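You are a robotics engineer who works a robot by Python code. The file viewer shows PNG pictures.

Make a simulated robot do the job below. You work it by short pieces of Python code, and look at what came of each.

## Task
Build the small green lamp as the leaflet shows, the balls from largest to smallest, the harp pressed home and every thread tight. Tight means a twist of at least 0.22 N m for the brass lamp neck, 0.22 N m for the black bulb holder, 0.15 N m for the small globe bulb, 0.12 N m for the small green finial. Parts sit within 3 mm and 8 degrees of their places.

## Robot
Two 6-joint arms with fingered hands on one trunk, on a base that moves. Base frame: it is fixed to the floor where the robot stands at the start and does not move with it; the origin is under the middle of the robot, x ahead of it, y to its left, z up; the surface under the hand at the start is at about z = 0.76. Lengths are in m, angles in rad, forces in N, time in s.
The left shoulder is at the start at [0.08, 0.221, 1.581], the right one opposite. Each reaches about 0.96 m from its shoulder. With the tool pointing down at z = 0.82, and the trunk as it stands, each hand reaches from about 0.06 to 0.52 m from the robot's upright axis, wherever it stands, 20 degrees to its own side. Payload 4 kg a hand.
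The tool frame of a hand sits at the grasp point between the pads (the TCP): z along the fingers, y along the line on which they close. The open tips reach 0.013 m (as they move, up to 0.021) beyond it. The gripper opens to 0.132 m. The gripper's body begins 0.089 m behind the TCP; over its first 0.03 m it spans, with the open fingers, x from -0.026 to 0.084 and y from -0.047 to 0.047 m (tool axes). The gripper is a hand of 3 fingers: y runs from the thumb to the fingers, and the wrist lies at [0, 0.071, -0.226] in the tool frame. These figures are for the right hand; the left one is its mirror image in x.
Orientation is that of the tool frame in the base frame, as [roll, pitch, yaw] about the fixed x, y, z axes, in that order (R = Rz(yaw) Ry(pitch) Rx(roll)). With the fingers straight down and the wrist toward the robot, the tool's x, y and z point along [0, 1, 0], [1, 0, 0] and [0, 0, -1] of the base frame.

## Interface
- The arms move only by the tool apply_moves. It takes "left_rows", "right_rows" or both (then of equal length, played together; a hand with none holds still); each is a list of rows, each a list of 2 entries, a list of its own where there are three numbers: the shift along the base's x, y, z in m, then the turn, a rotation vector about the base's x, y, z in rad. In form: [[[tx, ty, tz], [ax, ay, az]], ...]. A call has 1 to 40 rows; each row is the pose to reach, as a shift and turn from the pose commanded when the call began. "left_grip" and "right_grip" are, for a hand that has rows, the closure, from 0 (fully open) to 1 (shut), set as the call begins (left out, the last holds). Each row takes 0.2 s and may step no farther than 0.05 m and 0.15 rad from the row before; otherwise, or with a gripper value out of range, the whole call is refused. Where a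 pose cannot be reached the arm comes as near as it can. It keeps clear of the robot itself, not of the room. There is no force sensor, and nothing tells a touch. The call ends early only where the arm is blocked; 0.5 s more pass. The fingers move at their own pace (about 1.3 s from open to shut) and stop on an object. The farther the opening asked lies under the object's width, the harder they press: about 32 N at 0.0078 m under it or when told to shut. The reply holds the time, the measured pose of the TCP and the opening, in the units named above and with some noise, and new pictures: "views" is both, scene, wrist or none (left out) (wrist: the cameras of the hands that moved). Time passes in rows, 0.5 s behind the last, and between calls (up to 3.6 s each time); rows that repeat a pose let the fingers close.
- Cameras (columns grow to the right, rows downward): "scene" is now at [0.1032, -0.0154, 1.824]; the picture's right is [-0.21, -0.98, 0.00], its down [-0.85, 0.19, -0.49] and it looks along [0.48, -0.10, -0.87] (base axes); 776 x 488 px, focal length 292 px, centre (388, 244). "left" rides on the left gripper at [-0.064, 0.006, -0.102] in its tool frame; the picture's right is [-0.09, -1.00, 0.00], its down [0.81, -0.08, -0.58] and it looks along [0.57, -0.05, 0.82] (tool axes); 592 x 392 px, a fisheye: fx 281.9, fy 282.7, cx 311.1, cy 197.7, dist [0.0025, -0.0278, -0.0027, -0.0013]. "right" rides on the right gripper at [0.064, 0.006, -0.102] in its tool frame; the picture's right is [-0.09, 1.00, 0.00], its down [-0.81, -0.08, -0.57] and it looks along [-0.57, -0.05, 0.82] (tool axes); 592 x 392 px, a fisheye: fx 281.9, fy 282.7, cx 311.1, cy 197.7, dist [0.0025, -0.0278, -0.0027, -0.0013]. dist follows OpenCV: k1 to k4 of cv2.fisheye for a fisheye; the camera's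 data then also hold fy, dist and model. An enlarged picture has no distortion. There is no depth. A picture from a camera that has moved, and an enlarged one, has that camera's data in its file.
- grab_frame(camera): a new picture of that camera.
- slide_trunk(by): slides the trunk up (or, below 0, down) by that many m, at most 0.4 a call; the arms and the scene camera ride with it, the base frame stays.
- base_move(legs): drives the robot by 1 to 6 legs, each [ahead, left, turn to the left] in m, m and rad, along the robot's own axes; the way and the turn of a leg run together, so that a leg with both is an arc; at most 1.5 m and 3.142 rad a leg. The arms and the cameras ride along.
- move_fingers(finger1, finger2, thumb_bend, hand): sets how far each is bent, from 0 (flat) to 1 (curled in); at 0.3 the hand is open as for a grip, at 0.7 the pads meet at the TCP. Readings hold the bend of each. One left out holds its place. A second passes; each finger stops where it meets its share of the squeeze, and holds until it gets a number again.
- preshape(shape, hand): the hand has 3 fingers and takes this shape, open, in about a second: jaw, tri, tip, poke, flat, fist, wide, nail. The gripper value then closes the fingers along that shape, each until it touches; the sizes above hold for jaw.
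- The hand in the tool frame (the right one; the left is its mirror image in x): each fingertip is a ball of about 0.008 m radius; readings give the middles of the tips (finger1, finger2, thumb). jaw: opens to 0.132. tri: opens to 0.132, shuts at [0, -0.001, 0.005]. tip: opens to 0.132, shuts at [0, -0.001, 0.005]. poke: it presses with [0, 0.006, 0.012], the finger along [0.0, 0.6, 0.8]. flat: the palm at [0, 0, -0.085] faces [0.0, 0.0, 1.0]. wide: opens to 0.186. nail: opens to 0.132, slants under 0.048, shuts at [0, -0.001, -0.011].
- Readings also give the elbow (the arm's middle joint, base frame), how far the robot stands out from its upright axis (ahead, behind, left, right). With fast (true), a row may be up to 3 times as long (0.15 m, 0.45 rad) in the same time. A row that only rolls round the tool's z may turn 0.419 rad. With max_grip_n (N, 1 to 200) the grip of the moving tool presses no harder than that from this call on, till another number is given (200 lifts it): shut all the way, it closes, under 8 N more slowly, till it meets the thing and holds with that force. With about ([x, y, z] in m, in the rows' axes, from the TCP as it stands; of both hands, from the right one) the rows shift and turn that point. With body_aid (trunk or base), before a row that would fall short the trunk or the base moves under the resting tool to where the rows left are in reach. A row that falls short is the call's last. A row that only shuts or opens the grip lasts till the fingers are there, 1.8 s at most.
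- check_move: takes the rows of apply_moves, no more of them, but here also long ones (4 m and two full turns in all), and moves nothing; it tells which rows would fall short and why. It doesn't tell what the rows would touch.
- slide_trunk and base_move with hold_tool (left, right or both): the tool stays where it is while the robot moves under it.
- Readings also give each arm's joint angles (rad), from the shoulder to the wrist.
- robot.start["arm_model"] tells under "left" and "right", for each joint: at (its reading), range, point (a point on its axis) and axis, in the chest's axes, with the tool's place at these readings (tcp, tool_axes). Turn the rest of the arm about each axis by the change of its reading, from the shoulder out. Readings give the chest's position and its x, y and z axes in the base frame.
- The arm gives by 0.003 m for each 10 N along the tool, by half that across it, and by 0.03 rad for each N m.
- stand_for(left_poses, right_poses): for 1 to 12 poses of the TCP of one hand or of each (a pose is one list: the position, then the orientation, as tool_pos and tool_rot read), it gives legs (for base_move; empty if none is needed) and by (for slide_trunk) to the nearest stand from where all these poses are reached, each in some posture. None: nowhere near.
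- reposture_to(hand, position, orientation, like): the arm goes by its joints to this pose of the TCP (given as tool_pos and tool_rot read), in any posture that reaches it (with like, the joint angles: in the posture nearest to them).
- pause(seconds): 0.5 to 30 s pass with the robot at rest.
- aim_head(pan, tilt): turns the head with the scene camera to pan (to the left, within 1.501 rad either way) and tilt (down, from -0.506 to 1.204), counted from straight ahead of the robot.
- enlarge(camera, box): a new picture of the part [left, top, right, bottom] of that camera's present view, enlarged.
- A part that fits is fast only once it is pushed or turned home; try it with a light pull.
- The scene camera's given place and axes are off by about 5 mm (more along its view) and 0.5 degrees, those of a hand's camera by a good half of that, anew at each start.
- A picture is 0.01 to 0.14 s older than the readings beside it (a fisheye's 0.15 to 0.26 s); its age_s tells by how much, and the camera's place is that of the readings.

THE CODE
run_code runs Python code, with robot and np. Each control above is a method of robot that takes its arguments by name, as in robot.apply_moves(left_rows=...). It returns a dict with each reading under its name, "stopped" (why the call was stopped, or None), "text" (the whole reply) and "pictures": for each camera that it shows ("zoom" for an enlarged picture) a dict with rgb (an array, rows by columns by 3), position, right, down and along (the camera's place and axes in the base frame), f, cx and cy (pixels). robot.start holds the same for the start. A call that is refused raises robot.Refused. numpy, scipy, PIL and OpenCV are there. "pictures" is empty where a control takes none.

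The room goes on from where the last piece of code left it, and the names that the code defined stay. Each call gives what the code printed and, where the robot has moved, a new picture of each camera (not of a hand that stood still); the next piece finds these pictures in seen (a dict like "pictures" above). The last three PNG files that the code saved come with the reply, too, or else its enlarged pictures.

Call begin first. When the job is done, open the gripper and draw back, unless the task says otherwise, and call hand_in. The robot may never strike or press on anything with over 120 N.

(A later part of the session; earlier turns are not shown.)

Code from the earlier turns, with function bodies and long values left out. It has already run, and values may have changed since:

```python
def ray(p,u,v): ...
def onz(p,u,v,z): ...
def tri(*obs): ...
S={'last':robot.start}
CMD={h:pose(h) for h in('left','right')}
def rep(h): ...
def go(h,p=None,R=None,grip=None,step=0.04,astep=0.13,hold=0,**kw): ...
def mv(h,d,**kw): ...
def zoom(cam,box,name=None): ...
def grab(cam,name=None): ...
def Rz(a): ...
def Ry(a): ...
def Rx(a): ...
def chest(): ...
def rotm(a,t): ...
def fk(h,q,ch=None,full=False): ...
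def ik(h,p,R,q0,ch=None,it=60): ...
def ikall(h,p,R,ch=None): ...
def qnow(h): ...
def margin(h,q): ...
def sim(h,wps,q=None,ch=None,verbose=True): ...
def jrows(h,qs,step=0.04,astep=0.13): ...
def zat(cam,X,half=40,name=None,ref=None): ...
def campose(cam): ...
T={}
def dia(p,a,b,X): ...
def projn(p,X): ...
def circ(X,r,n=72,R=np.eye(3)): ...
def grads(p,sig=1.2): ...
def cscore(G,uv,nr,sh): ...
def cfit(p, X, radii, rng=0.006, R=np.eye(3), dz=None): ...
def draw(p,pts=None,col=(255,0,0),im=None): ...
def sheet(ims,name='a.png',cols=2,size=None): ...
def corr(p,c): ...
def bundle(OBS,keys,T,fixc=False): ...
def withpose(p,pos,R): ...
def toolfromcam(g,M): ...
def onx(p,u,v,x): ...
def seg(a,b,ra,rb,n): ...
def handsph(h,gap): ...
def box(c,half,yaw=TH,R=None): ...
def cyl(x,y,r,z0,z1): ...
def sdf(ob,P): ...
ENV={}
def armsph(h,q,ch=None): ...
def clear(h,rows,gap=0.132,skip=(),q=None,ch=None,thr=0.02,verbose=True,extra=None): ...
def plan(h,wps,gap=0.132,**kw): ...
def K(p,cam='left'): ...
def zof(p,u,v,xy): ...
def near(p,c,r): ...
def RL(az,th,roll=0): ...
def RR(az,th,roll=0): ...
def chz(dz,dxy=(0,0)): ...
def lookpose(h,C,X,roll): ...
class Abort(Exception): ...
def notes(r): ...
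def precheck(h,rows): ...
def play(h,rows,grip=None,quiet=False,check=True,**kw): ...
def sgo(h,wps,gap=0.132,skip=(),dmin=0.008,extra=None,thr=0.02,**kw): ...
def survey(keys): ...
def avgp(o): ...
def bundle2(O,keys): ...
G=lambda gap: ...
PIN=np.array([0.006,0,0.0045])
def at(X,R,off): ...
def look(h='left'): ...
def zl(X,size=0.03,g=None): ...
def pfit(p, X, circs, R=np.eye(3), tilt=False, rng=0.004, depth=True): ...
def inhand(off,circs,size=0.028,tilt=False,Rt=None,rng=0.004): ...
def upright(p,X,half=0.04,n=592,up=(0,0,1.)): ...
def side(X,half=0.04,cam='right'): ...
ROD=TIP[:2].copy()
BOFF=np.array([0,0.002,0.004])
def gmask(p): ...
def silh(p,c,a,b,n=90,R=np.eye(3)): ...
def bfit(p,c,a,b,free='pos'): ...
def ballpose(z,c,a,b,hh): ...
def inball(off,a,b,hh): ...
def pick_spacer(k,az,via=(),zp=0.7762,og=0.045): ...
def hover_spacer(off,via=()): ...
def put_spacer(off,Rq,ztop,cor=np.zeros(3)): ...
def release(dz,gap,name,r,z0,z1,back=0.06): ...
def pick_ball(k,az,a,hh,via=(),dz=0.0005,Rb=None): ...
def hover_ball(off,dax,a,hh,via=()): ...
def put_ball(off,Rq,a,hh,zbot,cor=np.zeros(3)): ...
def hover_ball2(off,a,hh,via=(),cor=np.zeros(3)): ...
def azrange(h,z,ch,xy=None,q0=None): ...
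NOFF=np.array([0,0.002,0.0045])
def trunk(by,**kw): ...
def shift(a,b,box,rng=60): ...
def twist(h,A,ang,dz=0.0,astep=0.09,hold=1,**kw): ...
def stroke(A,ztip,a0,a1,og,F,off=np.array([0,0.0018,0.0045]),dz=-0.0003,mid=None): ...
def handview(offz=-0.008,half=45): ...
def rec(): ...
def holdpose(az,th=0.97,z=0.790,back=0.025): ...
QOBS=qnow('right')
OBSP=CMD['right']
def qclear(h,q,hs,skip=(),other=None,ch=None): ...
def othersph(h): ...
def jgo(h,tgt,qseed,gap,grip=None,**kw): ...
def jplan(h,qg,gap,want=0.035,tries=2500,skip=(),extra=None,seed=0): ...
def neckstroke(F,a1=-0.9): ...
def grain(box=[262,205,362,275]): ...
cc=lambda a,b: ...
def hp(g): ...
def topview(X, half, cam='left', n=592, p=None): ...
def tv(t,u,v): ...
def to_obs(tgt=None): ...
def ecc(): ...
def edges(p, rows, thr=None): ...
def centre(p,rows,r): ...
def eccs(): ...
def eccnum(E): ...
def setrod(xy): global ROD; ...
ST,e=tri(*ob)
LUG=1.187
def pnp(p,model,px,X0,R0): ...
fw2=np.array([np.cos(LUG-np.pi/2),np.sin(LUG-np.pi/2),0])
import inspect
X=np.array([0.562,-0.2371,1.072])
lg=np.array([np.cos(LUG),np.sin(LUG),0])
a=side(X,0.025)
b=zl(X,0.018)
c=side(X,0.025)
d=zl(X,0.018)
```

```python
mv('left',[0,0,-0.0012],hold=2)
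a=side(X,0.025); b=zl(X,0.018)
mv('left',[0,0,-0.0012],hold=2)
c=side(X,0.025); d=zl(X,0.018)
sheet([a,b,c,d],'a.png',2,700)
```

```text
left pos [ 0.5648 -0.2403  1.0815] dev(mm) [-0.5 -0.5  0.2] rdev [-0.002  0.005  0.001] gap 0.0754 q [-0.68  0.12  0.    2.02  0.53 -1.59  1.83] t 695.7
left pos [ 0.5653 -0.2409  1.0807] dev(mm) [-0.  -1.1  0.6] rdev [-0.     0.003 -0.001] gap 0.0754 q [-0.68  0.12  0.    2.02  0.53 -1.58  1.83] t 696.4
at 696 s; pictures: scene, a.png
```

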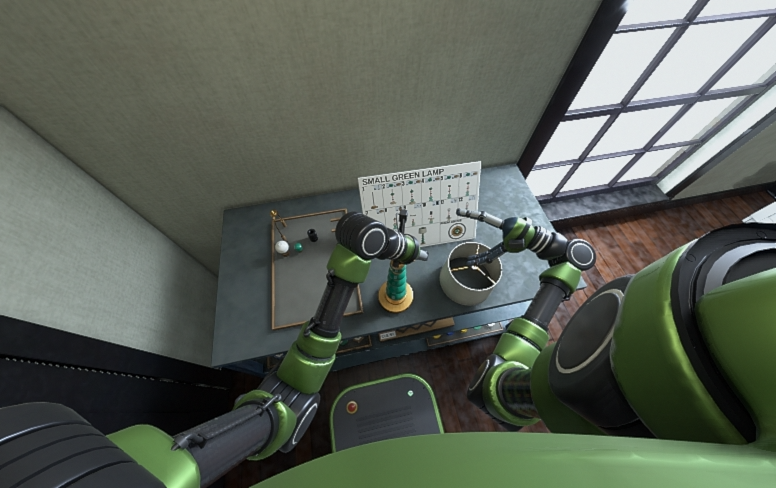

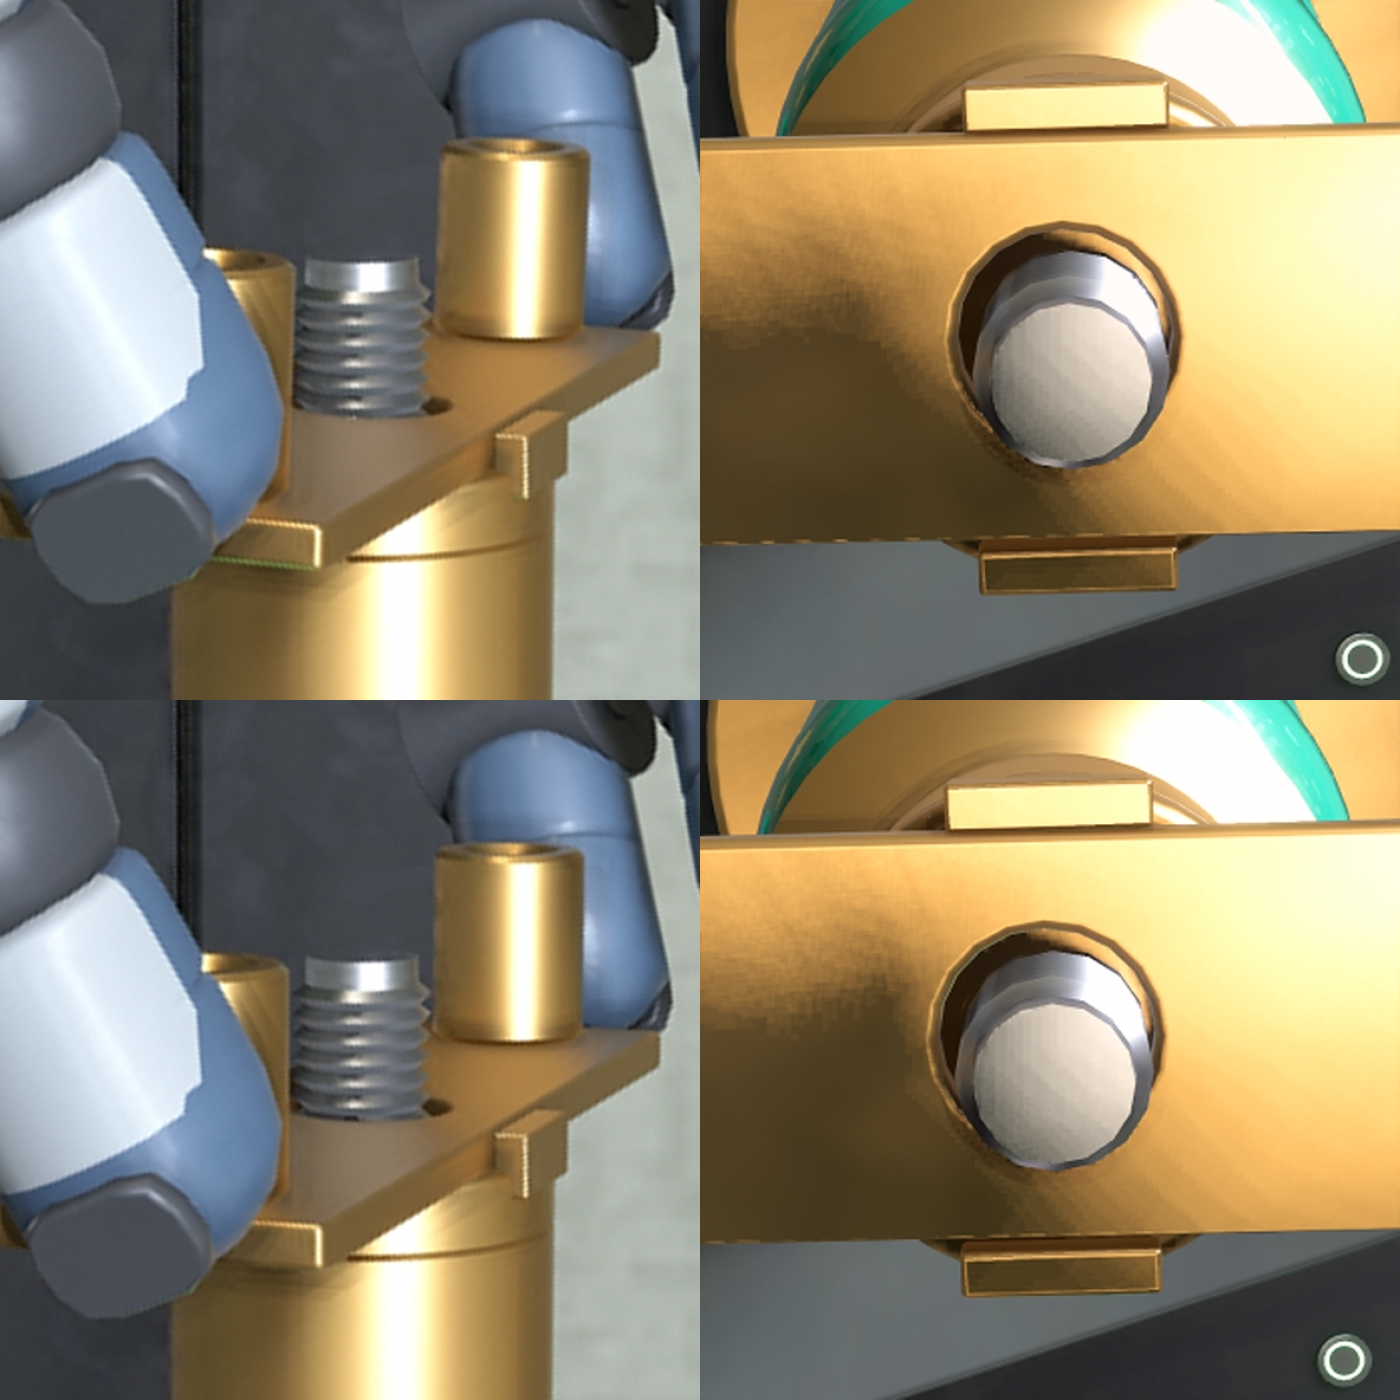

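```python
mv('left',-lg*0.0002,hold=0,quiet=True)
go('left',grip=G(0.10),hold=3,check=False)
mv('left',[0,0,0.035],hold=1)
c=side(X,0.045); d=zl(X,0.045)
sheet([c,d],'a.png',2,700)
print(ENV.keys())
for k,v in ENV.items(): print(k,v)
```

```text
left pos [ 0.5663 -0.2407  1.079 ] dev(mm) [ 1.  -0.7 -1.1] rdev [-0.     0.005  0.001] gap 0.0981 q [-0.68  0.12  0.    2.02  0.53 -1.58  1.83] t 698.5
left pos [ 0.5646 -0.24    1.1155] dev(mm) [-0.7 -0.   0.4] rdev [-0.     0.005  0.   ] gap 0.0981 q [-0.68  0.17  0.    2.08  0.53 -1.67  1.88] t 699.4
dict_keys(['table', 'wall', 'rimN', 'rimF', 'rimL', 'rimR', 'leaf', 'leaf2', 'shade', 'lbase', 'holder', 'bulb', 'finial', 'harp', 'bar1', 'bar2', 'floor', 'lstep', 'stA', 'stB', 'stC', 'stD', 'stE', 'stF'])
table ('box', array([ 0.7634, -0.2925,  0.382 ]), array([0.312, 0.647, 0.382]), array([[ 0.9949,  0.1008,  0.    ],
       [-0.1008,  0.9949, -0.    ],
       [-0.    ,  0.    ,  1.    ]]))
wall ('box', array([ 1.2091, -0.3376,  1.2   ]), array([0.1, 2. , 1.2]), array([[ 0.9949,  0.1008,  0.    ],
       [-0.1008,  0.9949, -0.    ],
       [-0.    ,  0.    ,  1.    ]]))
rimN ('box', array([0.5625, 0.0355, 0.769 ]), array([0.003 , 0.149 , 0.0085]), array([[ 0.9949,  0.1008,  0.    ],
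       [-0.1008,  0.9949, -0.    ],
       [-0.    ,  0.    ,  1.    ]]))
rimF ('box', array([ 1.0032, -0.0092,  0.769 ]), array([0.003 , 0.149 , 0.0085]), array([[ 0.9949,  0.1008,  0.    ],
       [-0.1008,  0.9949, -0.    ],
       [-0.    ,  0.    ,  1.    ]]))
rimL ('box', array([0.7971, 0.1584, 0.769 ]), array([0.224 , 0.003 , 0.0085]), array([[ 0.9949,  0.1008,  0.    ],
       [-0.1008,  0.9949, -0.    ],
       [-0.    ,  0.    ,  1.    ]]))
rimR ('box', array([ 0.7674, -0.1341,  0.769 ]), array([0.224 , 0.003 , 0.0085]), array([[ 0.9949,  0.1008,  0.    ],
       [-0.1008,  0.9949, -0.    ],
       [-0.    ,  0.    ,  1.    ]]))
leaf ('box', array([ 0.79, -0.4 ,  0.88]), array([0.005, 0.22 , 0.14 ]), array([[ 0.8959,  0.1008,  0.4327],
       [-0.0908,  0.9949, -0.0439],
       [-0.435 ,  0.    ,  0.9004]]))
leaf2 ('box', array([ 0.8, -0.4,  0.8]), array([0.075, 0.22 , 0.04 ]), array([[ 0.9949,  0.1008,  0.    ],
       [-0.1008,  0.9949, -0.    ],
       [-0.    ,  0.    ,  1.    ]]))
shade ('cyl', 0.538, -0.492, 0.092, 0.76, 0.88)
lbase ('cyl', np.float64(0.562019022041842), np.float64(-0.237112024744194), 0.059, 0.76, 0.782)
holder ('cyl', np.float64(0.8777686975207438), np.float64(-0.009637858880986425), 0.015, 0.76, np.float64(0.82111416945313))
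bulb ('cyl', np.float64(0.8455658752807382), np.float64(0.10289228021929356), 0.023, 0.76, np.float64(0.8433878838366836))
finial ('cyl', np.float64(0.8437385353473356), np.float64(0.05111377470261328), 0.012, 0.76, 0.814)
harp ('box', array([0.937, 0.091, 0.85 ]), array([0.043, 0.012, 0.09 ]), array([[ 0.9921,  0.1257,  0.    ],
       [-0.1257,  0.9921, -0.    ],
       [-0.    ,  0.    ,  1.    ]]))
bar1 ('box', array([ 0.935, -0.103,  0.77 ]), array([0.003, 0.015, 0.008]), array([[ 0.9949,  0.1008,  0.    ],
       [-0.1008,  0.9949, -0.    ],
       [-0.    ,  0.    ,  1.    ]]))
bar2 ('box', array([ 0.877, -0.109,  0.77 ]), array([0.003, 0.015, 0.008]), array([[ 0.9949,  0.1008,  0.    ],
       [-0.1008,  0.9949, -0.    ],
       [-0.    ,  0.    ,  1.    ]]))
floor ('box', array([0.7823, 0.0132, 0.763 ]), array([0.224, 0.149, 0.004]), array([[ 0.9949,  0.1008,  0.    ],
       [-0.1008,  0.9949, -0.    ],
       [-0.    ,  0.    ,  1.    ]]))
lstep ('cyl', np.float64(0.562019022041842), np.float64(-0.237112024744194), 0.036, 0.76, 0.79)
stA ('cyl', np.float64(0.562019022041842), np.float64(-0.237112024744194), 0.017, 0.79, 0.81)
stB ('cyl', np.float64(0.562019022041842), np.float64(-0.237112024744194), 0.035, 0.805, 0.9)
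stC ('cyl', np.float64(0.562019022041842), np.float64(-0.237112024744194), 0.029, 0.9, 0.95)
stD ('cyl', np.float64(0.562019022041842), np.float64(-0.237112024744194), 0.026, 0.95, 1.04)
stE ('cyl', np.float64(0.562019022041842), np.float64(-0.237112024744194), 0.015, 1.04, 1.069)
stF ('cyl', np.float64(0.562019022041842), np.float64(-0.237112024744194), 0.005, 1.069, 1.082)
at 699 s; pictures: scene, left, a.png
```

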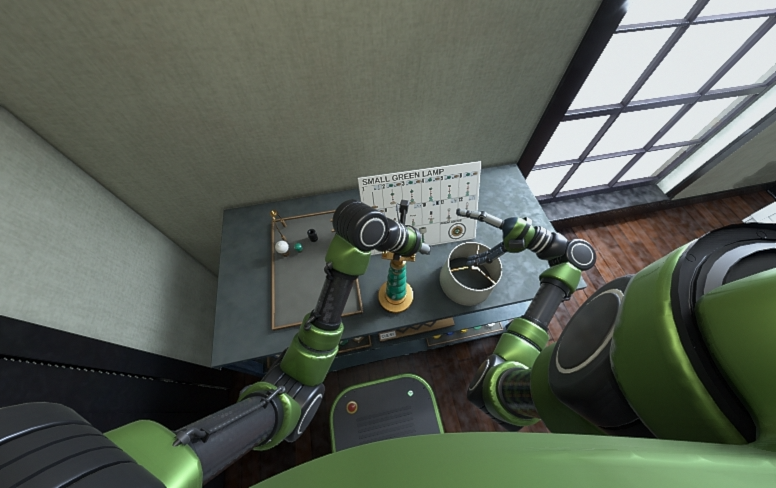

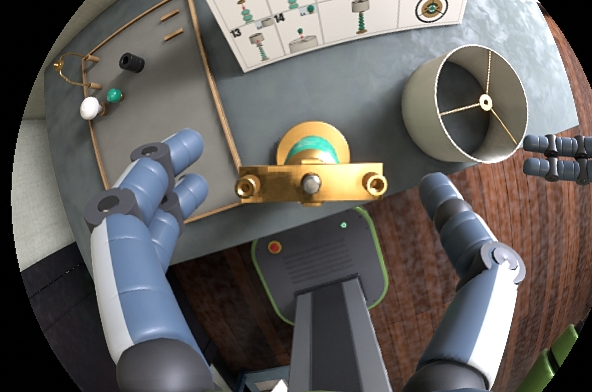

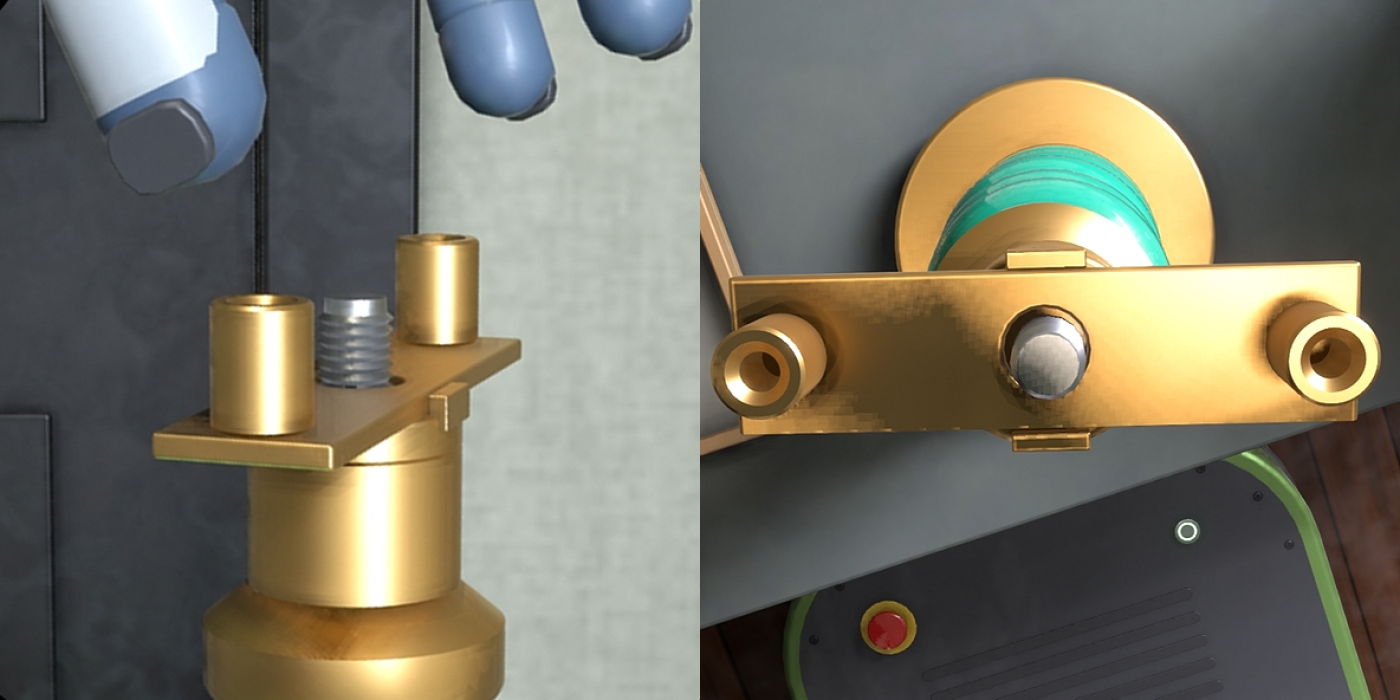

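```python
ENV['stG']=('box',np.r_[ROD[:2],1.076],np.array([0.042,0.011,0.011]),Rz(LUG))
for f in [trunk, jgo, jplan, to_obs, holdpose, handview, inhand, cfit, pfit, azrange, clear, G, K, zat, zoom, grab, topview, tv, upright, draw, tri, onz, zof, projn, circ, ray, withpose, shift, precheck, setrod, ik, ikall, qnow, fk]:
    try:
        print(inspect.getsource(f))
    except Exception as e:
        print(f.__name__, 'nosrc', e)
print(PIN,BOFF,NOFF,OBSP,QOBS)
```

```text
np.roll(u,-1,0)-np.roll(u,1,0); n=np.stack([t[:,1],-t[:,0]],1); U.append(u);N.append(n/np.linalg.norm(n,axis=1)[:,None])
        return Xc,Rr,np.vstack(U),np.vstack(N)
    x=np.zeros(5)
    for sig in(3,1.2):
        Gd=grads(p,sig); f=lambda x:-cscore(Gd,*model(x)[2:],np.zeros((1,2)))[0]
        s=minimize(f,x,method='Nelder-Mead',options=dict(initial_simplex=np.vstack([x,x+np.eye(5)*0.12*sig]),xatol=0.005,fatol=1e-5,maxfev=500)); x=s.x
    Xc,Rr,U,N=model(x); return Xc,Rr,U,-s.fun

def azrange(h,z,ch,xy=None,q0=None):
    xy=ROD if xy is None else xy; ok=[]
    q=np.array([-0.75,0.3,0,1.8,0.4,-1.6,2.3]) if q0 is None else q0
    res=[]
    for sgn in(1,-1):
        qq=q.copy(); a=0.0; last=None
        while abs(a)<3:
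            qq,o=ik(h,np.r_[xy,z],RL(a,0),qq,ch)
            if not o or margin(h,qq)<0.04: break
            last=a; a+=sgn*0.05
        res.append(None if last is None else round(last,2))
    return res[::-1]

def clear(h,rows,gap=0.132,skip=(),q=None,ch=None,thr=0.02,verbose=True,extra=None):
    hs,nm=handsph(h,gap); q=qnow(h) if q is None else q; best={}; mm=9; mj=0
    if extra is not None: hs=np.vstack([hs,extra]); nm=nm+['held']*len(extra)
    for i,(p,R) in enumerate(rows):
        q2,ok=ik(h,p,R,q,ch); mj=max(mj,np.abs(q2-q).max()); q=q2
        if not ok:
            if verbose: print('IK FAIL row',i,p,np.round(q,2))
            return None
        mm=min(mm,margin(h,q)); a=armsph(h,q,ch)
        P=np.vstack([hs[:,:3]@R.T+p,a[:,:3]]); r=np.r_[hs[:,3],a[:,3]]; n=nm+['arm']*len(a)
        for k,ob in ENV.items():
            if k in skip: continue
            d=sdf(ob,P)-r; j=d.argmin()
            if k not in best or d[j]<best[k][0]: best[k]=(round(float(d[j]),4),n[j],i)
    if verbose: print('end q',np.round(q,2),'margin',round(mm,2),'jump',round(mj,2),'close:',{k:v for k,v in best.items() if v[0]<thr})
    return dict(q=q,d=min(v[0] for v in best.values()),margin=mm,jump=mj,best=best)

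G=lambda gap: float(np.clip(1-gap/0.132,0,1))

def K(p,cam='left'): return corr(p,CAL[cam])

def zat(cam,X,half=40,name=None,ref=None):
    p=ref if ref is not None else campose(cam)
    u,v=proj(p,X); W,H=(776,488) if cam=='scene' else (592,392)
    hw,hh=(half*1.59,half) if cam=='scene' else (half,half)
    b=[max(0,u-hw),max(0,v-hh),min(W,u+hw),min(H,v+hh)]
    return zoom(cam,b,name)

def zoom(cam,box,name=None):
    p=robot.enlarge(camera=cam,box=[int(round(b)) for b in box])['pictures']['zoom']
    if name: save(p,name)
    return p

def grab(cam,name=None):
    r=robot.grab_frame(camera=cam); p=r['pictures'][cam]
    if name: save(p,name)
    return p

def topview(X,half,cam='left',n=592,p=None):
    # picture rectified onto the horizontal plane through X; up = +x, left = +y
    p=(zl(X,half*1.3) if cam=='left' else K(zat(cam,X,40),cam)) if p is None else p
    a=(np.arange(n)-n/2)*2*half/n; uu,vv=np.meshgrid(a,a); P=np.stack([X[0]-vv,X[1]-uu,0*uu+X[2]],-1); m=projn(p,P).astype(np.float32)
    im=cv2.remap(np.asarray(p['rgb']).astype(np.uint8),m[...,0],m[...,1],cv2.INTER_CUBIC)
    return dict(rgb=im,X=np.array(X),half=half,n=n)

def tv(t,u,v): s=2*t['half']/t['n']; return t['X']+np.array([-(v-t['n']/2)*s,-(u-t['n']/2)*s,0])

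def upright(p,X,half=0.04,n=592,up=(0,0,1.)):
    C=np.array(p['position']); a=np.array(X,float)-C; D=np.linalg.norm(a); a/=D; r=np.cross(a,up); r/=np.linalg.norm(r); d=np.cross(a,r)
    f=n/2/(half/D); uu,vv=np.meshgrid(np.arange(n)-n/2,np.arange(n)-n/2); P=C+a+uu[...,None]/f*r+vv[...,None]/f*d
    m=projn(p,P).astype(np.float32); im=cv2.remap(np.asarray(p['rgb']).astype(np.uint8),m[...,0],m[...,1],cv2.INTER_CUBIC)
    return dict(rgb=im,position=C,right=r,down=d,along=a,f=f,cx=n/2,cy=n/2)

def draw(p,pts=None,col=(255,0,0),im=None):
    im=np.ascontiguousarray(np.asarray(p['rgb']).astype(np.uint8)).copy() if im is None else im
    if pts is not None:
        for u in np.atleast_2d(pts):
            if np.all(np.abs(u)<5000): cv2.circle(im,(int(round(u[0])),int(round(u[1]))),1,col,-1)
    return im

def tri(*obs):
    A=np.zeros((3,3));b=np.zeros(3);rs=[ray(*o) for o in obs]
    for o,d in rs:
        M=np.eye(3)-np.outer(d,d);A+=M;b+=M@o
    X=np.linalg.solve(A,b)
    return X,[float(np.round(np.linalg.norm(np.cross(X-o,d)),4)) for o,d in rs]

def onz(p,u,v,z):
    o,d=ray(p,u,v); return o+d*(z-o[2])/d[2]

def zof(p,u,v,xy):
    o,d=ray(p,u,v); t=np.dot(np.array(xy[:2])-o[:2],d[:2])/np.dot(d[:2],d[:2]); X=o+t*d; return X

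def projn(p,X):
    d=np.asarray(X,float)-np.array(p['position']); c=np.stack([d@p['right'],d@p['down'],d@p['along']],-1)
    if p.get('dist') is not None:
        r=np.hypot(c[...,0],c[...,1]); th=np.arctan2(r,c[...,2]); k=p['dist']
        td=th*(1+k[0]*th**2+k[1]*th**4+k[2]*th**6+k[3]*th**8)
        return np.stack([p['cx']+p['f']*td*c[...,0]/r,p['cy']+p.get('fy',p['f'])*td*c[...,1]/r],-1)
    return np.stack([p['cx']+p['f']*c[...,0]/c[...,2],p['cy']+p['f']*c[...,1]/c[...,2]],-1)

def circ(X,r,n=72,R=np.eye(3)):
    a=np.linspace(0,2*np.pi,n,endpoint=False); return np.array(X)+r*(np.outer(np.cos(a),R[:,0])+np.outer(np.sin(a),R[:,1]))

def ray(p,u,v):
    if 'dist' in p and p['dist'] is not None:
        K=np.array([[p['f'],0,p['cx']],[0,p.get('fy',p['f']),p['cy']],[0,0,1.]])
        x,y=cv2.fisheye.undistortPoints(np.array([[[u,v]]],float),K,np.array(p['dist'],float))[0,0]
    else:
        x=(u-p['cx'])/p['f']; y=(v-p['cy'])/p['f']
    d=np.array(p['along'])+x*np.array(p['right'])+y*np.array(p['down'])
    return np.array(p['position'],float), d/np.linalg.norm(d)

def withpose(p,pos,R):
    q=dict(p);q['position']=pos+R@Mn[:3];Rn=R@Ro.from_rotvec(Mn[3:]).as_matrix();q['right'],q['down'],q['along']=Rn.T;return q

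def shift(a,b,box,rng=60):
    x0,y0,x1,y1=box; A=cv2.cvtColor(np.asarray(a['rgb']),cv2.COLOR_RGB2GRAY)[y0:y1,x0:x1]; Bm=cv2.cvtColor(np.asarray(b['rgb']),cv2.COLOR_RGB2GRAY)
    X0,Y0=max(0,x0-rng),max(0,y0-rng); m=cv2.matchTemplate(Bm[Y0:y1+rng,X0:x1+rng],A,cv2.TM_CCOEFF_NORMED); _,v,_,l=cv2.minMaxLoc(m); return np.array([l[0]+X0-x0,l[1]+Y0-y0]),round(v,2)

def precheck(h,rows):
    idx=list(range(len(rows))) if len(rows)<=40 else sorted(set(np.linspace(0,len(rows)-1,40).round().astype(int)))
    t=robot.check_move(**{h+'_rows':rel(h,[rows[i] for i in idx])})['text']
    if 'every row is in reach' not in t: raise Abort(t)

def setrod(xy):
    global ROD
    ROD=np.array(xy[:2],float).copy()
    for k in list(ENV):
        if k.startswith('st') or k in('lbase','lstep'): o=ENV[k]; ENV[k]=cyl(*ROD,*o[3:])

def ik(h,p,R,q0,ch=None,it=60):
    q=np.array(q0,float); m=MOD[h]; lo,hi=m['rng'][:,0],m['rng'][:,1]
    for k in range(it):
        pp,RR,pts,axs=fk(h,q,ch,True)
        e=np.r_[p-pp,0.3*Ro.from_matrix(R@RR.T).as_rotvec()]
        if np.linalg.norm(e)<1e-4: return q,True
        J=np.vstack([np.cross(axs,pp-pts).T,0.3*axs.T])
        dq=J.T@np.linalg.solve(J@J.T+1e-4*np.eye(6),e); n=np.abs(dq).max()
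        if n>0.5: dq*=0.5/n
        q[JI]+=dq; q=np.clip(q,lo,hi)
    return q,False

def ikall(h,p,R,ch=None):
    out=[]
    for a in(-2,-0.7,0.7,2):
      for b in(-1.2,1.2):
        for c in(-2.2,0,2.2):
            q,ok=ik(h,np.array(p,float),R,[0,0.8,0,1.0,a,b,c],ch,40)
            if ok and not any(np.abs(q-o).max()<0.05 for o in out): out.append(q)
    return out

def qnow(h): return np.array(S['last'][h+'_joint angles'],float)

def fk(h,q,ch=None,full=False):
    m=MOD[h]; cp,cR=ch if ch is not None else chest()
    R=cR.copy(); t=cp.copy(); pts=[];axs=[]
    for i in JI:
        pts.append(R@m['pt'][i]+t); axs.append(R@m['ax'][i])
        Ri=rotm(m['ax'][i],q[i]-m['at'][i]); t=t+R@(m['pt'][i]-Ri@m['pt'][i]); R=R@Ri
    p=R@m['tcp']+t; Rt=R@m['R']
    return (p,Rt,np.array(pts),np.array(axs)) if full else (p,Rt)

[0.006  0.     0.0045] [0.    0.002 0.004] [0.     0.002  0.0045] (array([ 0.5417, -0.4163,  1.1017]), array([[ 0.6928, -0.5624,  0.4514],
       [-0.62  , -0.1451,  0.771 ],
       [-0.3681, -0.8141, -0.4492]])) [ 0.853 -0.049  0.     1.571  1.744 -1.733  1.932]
at 699 s; pictures: none, as the robot has not moved
```

```python
cp,cR=chest()
def scan(X,off,chzs,azs,ths,h='left',base=None):
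    for cz in chzs:
        ch=(np.r_[cp[:2] if base is None else base,cz],cR); print('chest',cz)
        for th in ths:
            row=[]
            for az in azs:
                p,R=at(X,(RL if h=='left' else RR)(az,th),off); q,ok=ik(h,p,R,[-0.6,0.1,0,1.3,0.3,-1.0,1.9] if h=='left' else QOBS,ch)
                row.append('%5.2f'%margin(h,q) if ok else '  -  ')
            print('  th',th,' '.join(row))
azs=[-0.6,-0.3,0,0.3,0.6]
print('holder'); scan([0.878,-0.0105,0.803],NOFF,[1.5,1.4,1.3,1.2],azs,[0,0.2,0.4,0.6,0.8])
print('place'); scan([0.562,-0.237,1.12],NOFF,[1.5,1.58],[-0.9,-0.6,-0.3,0,0.3,0.6],[0,0.2,0.4,0.6,0.8])
```

```text
holder
chest 1.5
  th 0   -     -     -     -     -  
  th 0.2   -     -     -     -     -  
  th 0.4   -     -     -     -     -  
  th 0.6   -     -     -     -     -  
  th 0.8   -     -     -     -     -  
chest 1.4
  th 0   -     -     -     -    0.48
  th 0.2   -     -    0.56  0.72  0.79
  th 0.4  0.20  0.70  0.86  0.93  0.87
  th 0.6  0.60  0.83  1.01  1.04  0.79
  th 0.8  0.67  0.94  1.06  1.06  0.59
chest 1.3
  th 0   -    0.29  0.54  0.67  0.76
  th 0.2  0.30  0.42  0.58  0.74  0.76
  th 0.4  0.32  0.50  0.69  0.87  0.77
  th 0.6  0.40  0.62  0.85  1.04  0.76
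  th 0.8  0.49  0.76  1.03  1.12  0.71
chest 1.2
  th 0  0.08  0.18  0.31  0.45  0.57
  th 0.2  0.07  0.22  0.38  0.52  0.64
  th 0.4  0.14  0.31  0.49  0.64  0.70
  th 0.6  0.23  0.44  0.63  0.79  0.74
  th 0.8  0.34  0.59  0.81  0.89  0.75
place
chest 1.5
  th 0   -    0.02  0.16  0.28  0.22   -  
  th 0.2   -    0.13  0.27  0.37  0.28  0.01
  th 0.4  0.10  0.27  0.41  0.46  0.33  0.05
  th 0.6  0.26  0.39  0.38  0.42  0.35  0.07
  th 0.8  0.41  0.35  0.35  0.41  0.34  0.07
chest 1.58
  th 0  0.01  0.17  0.33  0.47  0.29   -  
  th 0.2  0.12  0.30  0.46  0.58  0.30   -  
  th 0.4  0.26  0.46  0.58  0.59  0.30   -  
  th 0.6  0.42  0.54  0.53  0.56  0.27   -  
  th 0.8  0.58  0.52  0.52  0.58  0.20   -
at 699 s; pictures: none, as the robot has not moved
```

```python
mv('left',[0,0,0.02],quiet=True)
sgo('left',[(np.array([0.66,-0.06,1.14]),RL(0,0.3))],gap=0.1,grip=G(0.06))
trunk(-0.2,hold_tool='right')
HX=np.array([0.878,-0.0105,0.817])
sgo('left',[at(HX+[-0.01,0,0.07],RL(-0.1,0.45),NOFF)],gap=0.06,hold=2)
g=look(); z1=zl(HX,0.045,g); T['h1']=z1
sheet([z1],'a.png',1,700)
```

```text
end q [-0.23  0.19  0.    2.15  0.58 -1.78  2.08] margin 0.23 jump 0.04 close: {}
left pos [ 0.6582 -0.0603  1.1377] dev(mm) [-1.8 -0.3 -2.3] rdev [-0.004  0.006 -0.002] gap 0.0597 q [-0.23  0.18  0.    2.17  0.58 -1.78  2.09] t 701.9
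trunk [0.1372, -0.0785, 1.3095] None []
end q [-0.02  0.5   0.    1.45  0.69 -1.51  1.55] margin 0.25 jump 0.06 close: {}
left pos [ 0.8648 -0.0122  0.8921] dev(mm) [-1.1  0.1  1. ] rdev [ 0.    -0.001 -0.   ] gap 0.0597 q [-0.02  0.48  0.    1.49  0.69 -1.52  1.56] t 707.2
at 707 s; pictures: scene, left, a.png
```

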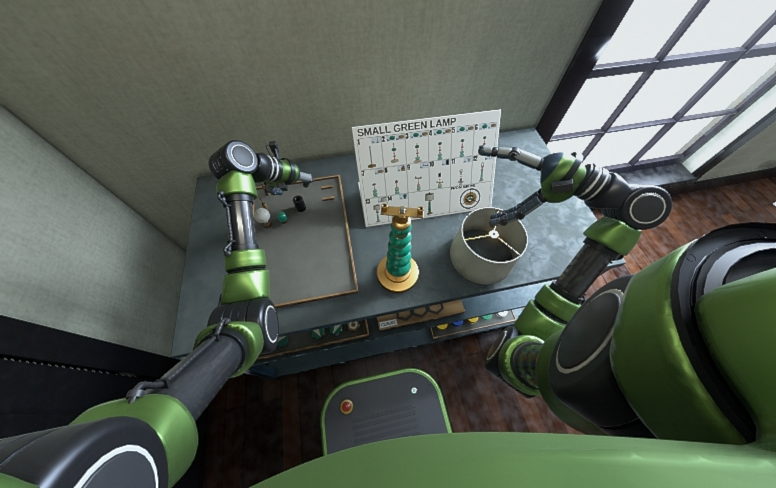

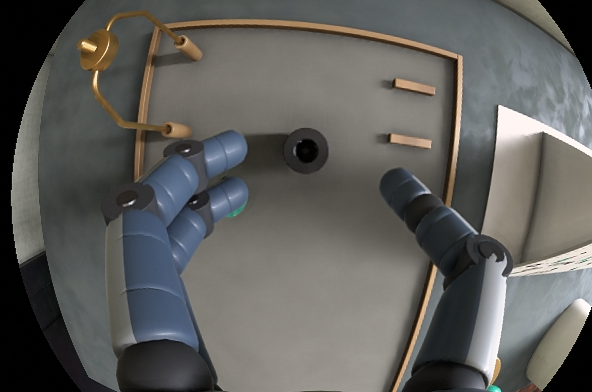

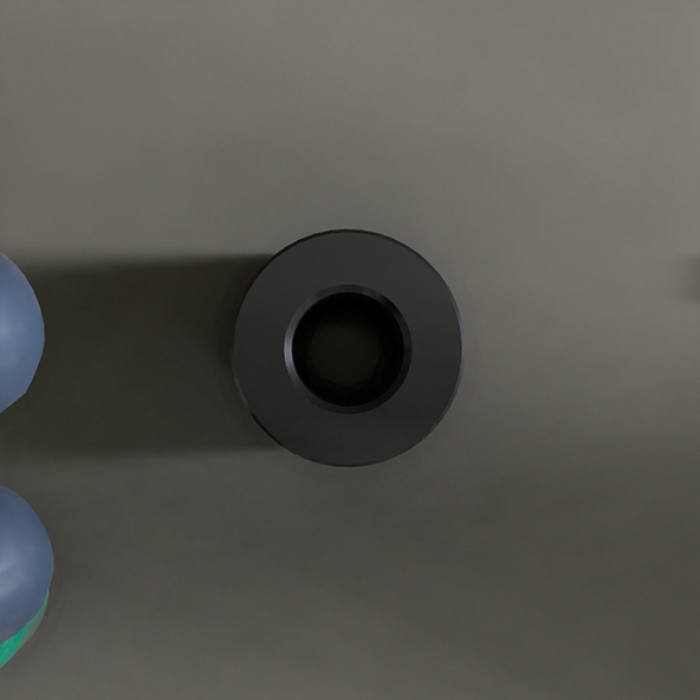

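```python
u1,sc,U=cfit(z1,HX,[0.0147,0.0078]); print(onz(z1,*u1,0.817),sc)
T['harp1']=zl(np.array([0.937,0.091,0.87]),0.09)
a=draw(z1,U)
sgo('left',[at(HX+[0,0,0.03],RL(-0.1,0),NOFF)],gap=0.06,hold=2)
z2=zl(HX,0.045); T['h2']=z2
u2,sc,U=cfit(z2,HX,[0.0147,0.0078]); print(sc, tri((z1,*u1),(z2,*u2)))
sheet([a,draw(z2,U),T['harp1']],'a.png',2,700)
```

```text
[ 0.8803 -0.0106  0.817 ] 0.3323798694494306
end q [-0.01  0.87  0.    0.75  0.7  -1.6   1.62] margin 0.4 jump 0.18 close: {}
left pos [ 0.8767 -0.0124  0.8517] dev(mm) [-1.1  0.1  0.2] rdev [ 0.002 -0.004 -0.001] gap 0.0597 q [-0.02  0.83  0.    0.83  0.7  -1.62  1.64] t 708.9
0.36125959836305216 (array([ 0.8803, -0.0105,  0.8138]), [0.0002, 0.0002])
at 709 s; pictures: scene, left, a.png
```

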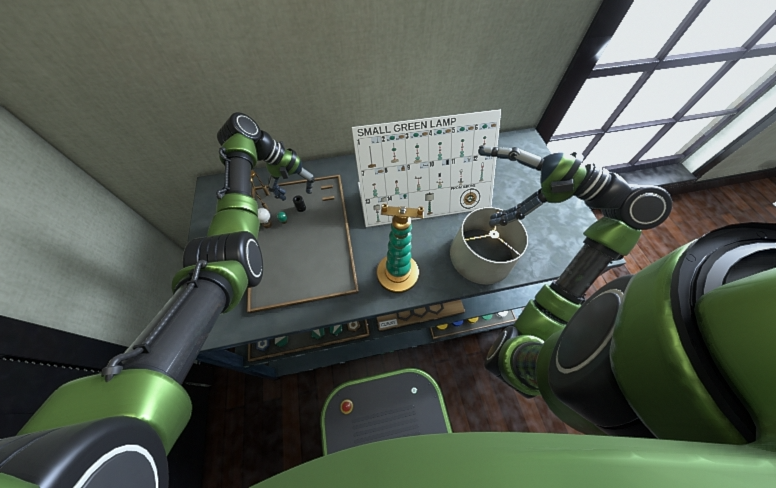

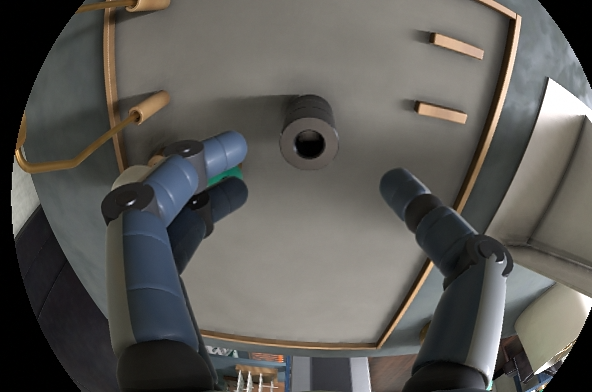

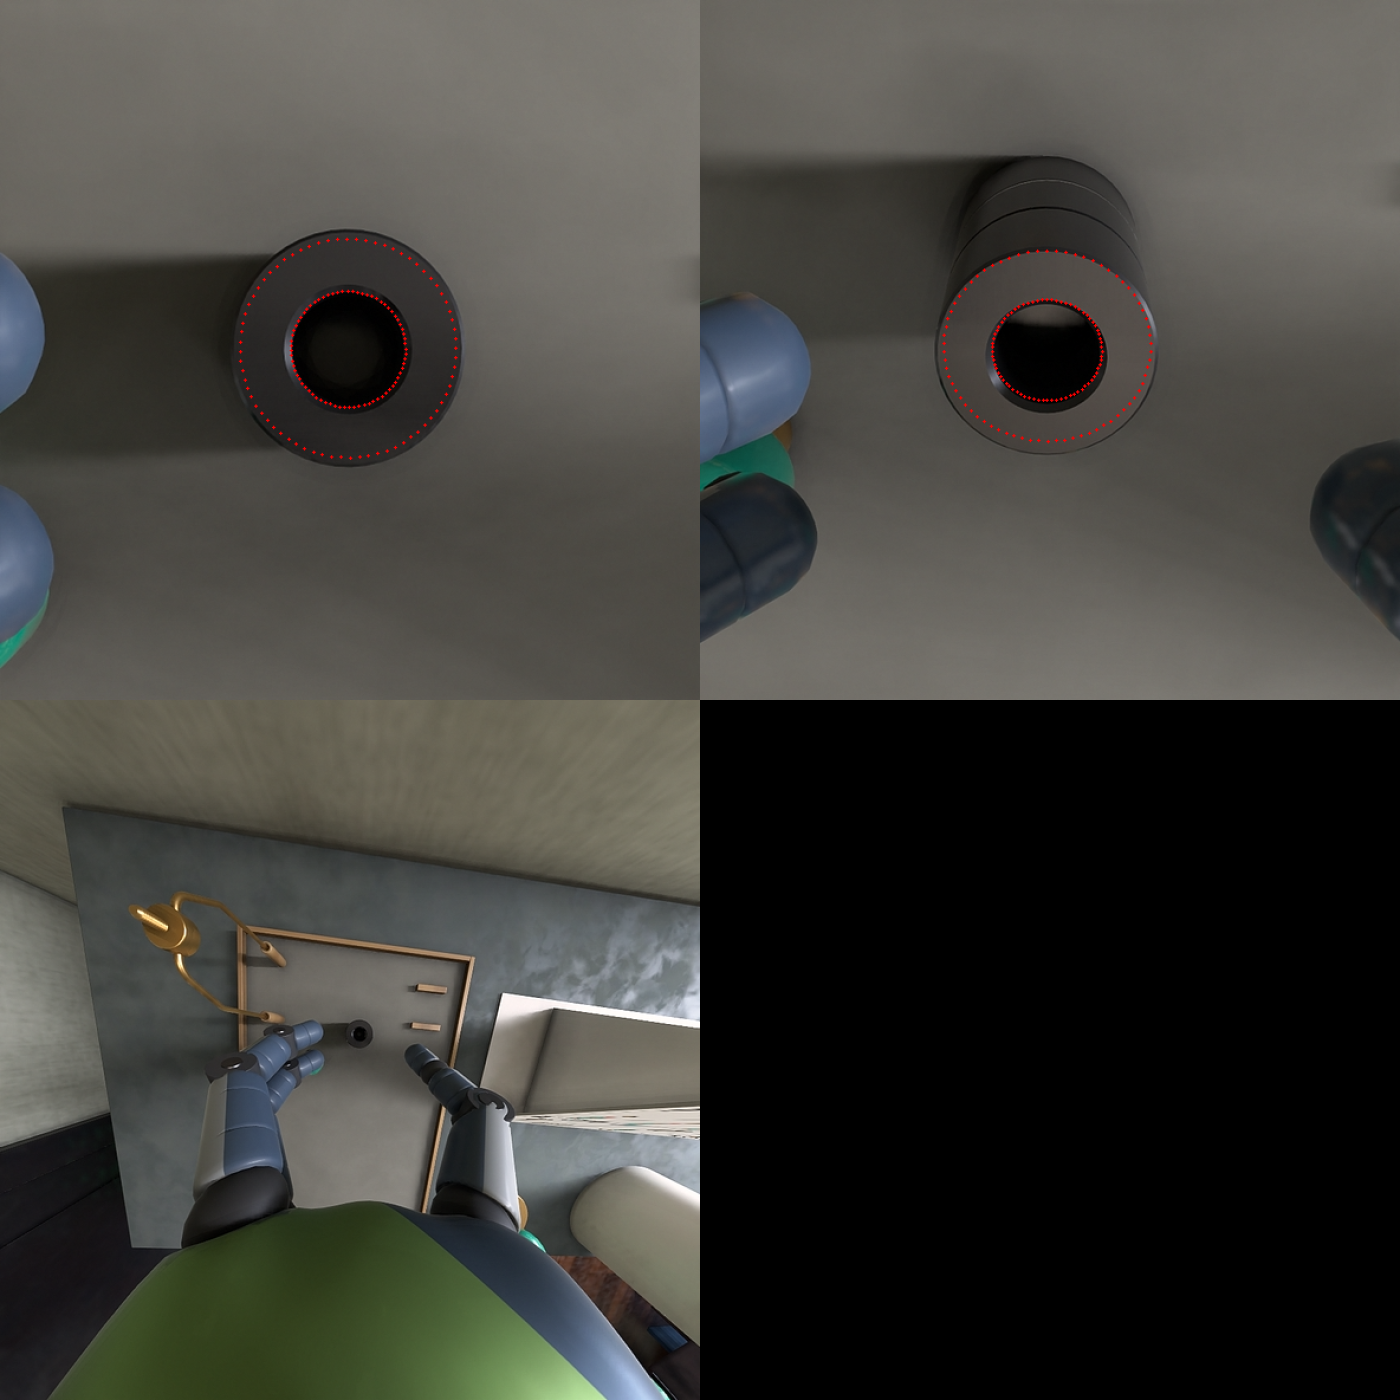

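```python
for zt in (0.812,0.815,0.818):
  for r in (0.0153,0.0156,0.0159):
    Xh=np.r_[0.8803,-0.0105,zt]
    u1,s1,U1=cfit(z1,Xh,[r,r*0.555]); u2,s2,U2=cfit(z2,Xh,[r,r*0.555]); print(zt,r,round(s1,2),round(s2,2),tri((z1,*u1),(z2,*u2)))
Xh=tri((z1,*u1),(z2,*u2))[0]
a=draw(z1,projn(z1,np.vstack([circ(Xh,0.0156),circ(Xh,0.0087)])))
b=draw(z2,projn(z2,np.vstack([circ(Xh,0.0156),circ(Xh,0.0087),circ(np.r_[Xh[:2],0.767],0.0156)])))
sheet([a,b],'a.png',2,700)
```

```text
0.812 0.0153 0.33 0.4 (array([ 0.8806, -0.0109,  0.8167]), [0.0003, 0.0003])
0.812 0.0156 0.31 0.54 (array([ 0.8796, -0.0105,  0.8144]), [0.0004, 0.0004])
0.812 0.0159 0.43 0.55 (array([ 0.8804, -0.0103,  0.8164]), [0.0002, 0.0002])
0.815 0.0153 0.32 0.48 (array([ 0.881 , -0.0106,  0.8175]), [0.0005, 0.0005])
0.815 0.0156 0.41 0.56 (array([ 0.8803, -0.0103,  0.8162]), [0.0002, 0.0002])
0.815 0.0159 0.43 0.48 (array([ 0.8804, -0.0103,  0.8161]), [0.0002, 0.0002])
0.818 0.0153 0.32 0.57 (array([ 0.8804, -0.0105,  0.8162]), [0.0003, 0.0003])
0.818 0.0156 0.44 0.51 (array([ 0.8802, -0.0103,  0.8159]), [0.0002, 0.0002])
0.818 0.0159 0.44 0.36 (array([ 0.8803, -0.0102,  0.816 ]), [0.0003, 0.0003])
at 709 s; pictures: a.png
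```

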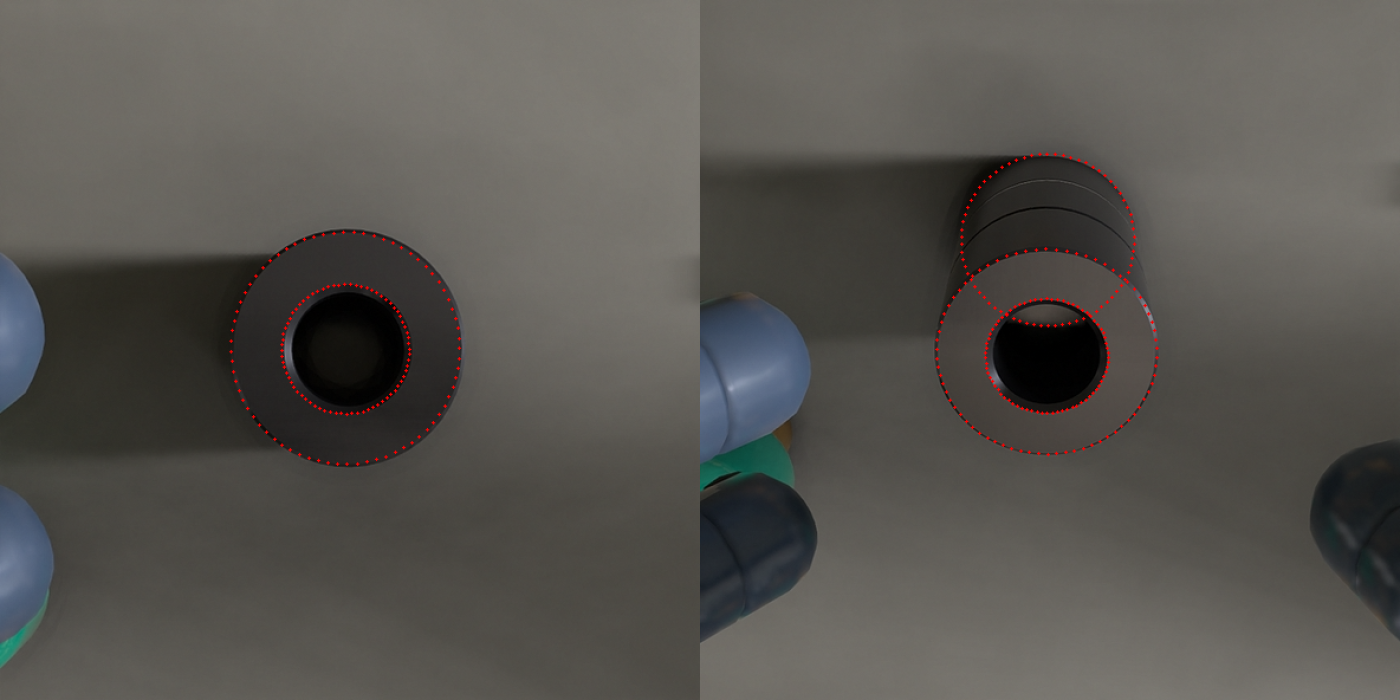

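```python
HOFF=np.array([0,0.0016,0.0045]); HH=0.049
g=look(); bias=CMD['left'][0]-S['tp'][0]; print('bias',bias)
R=RL(-0.1,0); ENV.pop('holder')
go('left',grip=G(0.05),hold=1,quiet=True)
sgo('left',[at(Xh+bias+[0,0,0.012],R,HOFF),at(Xh+bias+[0,0,-0.013],R,HOFF)],gap=0.05,dmin=0.004,step=0.012,hold=2)
a=zl(Xh,0.04); print('holder in tool',S['tp'][1].T@(Xh-S['tp'][0]))
r=go('left',grip=1.0,hold=4,max_grip_n=10,check=False); print(r['left_fingertips'])
b=zl(Xh,0.04)
mv('left',[0,0,0.04],step=0.01,hold=1); print(S['last']['left_fingertips'])
o,c,z=inhand(HOFF+[0,0,-0.013],[(0.0156,0),(0.0087,0)],0.035)
sheet([a,b,c],'a.png',3,460)
```

```text
bias [ 0.0011 -0.0003 -0.0003]
end q [-0.01  0.93  0.    0.51  0.7  -1.46  1.5 ] margin 0.43 jump 0.12 close: {'finial': (0.0151, 'finger', 3)}
left pos [ 0.8806 -0.0131  0.8079] dev(mm) [-0.7 -1.   0.7] rdev [ 0.005 -0.006 -0.003] gap 0.0498 q [-0.01  0.87  0.    0.63  0.7  -1.5   1.53] t 711.4
holder in tool [ 0.0006  0.0028 -0.0084]
left pos [ 0.8803 -0.0132  0.8079] dev(mm) [-1.  -1.1  0.7] rdev [ 0.005 -0.006 -0.003] gap 0.0242 q [-0.01  0.87  0.    0.63  0.7  -1.5   1.53] t 713.4
[[-0.0122, 0.0176, 0.005], [0.0112, 0.0201, 0.0061], [-0.0002, -0.0219, 0.0033]]
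left pos [ 0.8788 -0.012   0.8465] dev(mm) [-2.5  0.1 -0.7] rdev [ 0.005 -0.006 -0.003] gap 0.0241 q [-0.01  0.84  0.    0.8   0.7  -1.61  1.62] t 714.9
[[-0.0122, 0.0176, 0.005], [0.0112, 0.0201, 0.0061], [-0.0002, -0.0219, 0.0033]]
inhand [ 0.0013  0.0005 -0.0063] axis [0. 0. 1.] score 0.493
at 715 s; pictures: scene, left, a.png
```

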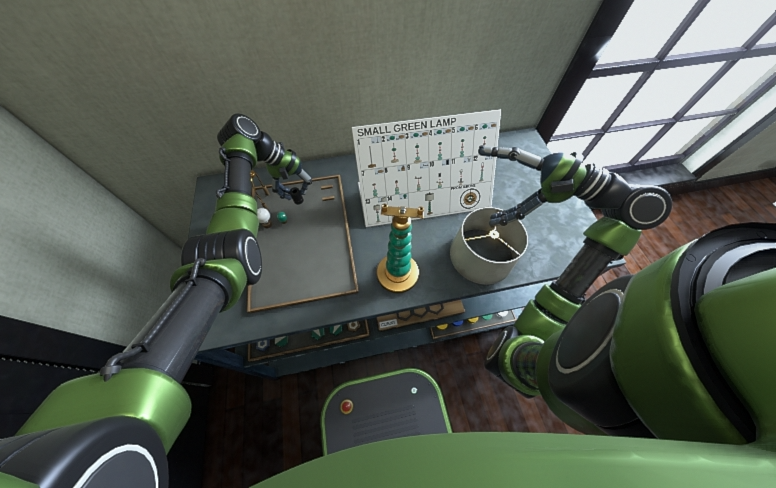

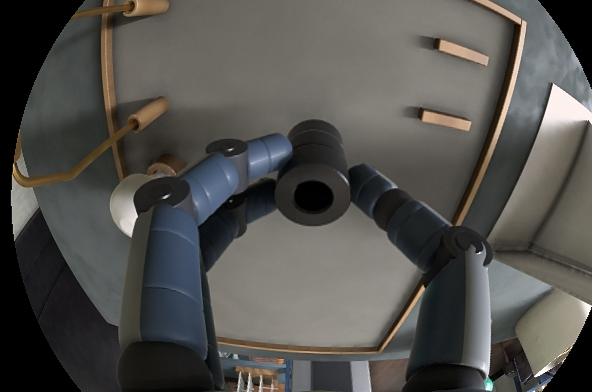

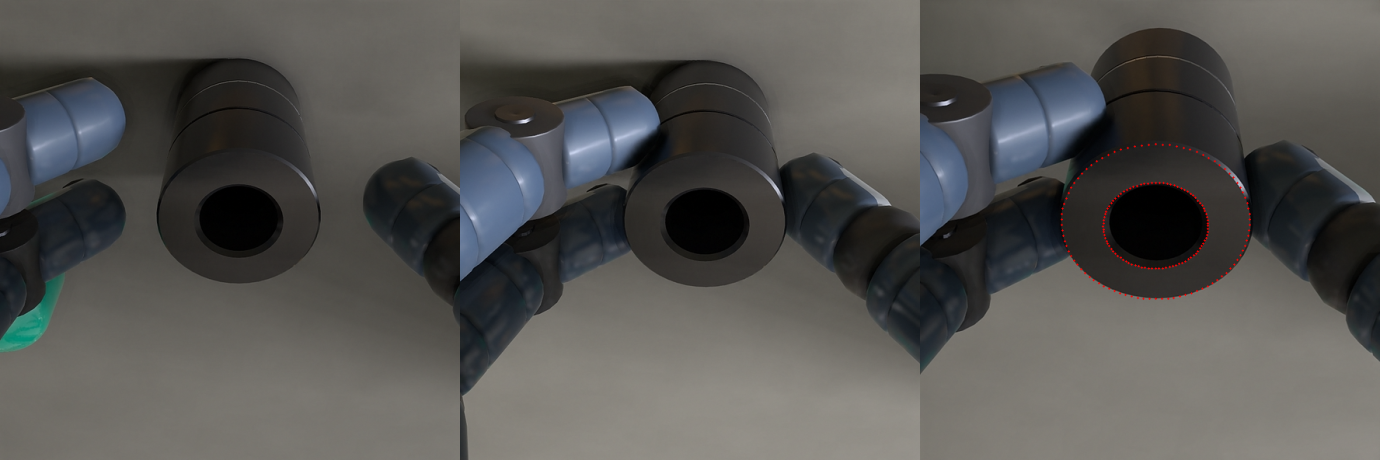

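```python
HTOP=np.array([0.0006,0.0005,-0.0075])
held=np.array([np.r_[0.0006,0.0005,z,0.0156] for z in (0.005,0.018,0.028)])
sgo('left',[(np.array([0.86,-0.02,0.90]),RL(-0.1,0.15)),(np.array([0.68,-0.08,0.93]),RL(0,0.2))],gap=0.03,extra=held)
trunk(0.27,hold_tool='right')
rep('left'); rep('right')
HB=HTOP+[0,0,HH]
sgo('left',[at(ST+[0,0,0.04],RL(0.2,0),HB),at(ST+[0,0,0.015],RL(0.2,0),HB)],gap=0.03,extra=held,dmin=0.005,hold=2)
X=np.r_[ROD,1.10]
a=side(X,0.06); b=zl(X,0.045); c=side(X,0.06,'scene')
sheet([a,b,c],'a.png',2,700)
```

```text
end q [-0.24  0.28  0.    2.    0.6  -1.78  2.13] margin 0.23 jump 0.13 close: {}
left pos [ 0.6773 -0.0788  0.9282] dev(mm) [-2.7  1.2 -1.8] rdev [ 0.001 -0.004  0.004] gap 0.0235 q [-0.24  0.26  0.    2.02  0.6  -1.78  2.13] t 716.8
trunk [0.1388, -0.0767, 1.5766] None []
left pos [ 0.6773 -0.0797  1.1967] dev(mm) [-0.1 -0.7 -0.6] rdev [-0.001  0.     0.002] gap 0.0235 q [-0.24  0.26  0.    2.02  0.6  -1.79  2.13] t 721.5
right pos [ 0.5415 -0.4146  1.1012] dev(mm) [0. 0. 0.] rdev [0. 0. 0.] gap 0.1317 q [ 0.85 -0.05  0.    1.58  1.74 -1.73  1.93] t 721.5
end q [-0.67  0.23  0.    1.88  0.37 -1.51  2.63] margin 0.24 jump 0.04 close: {'stF': (0.0115, 'held', 15), 'stG': (0.0065, 'held', 15)}
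left pos [ 0.5636 -0.2366  1.1375] dev(mm) [0.9 0.9 0.4] rdev [-0.002 -0.    -0.   ] gap 0.0239 q [-0.67  0.22  0.    1.9   0.37 -1.51  2.64] t 723.6
at 724 s; pictures: scene, left, a.png
```

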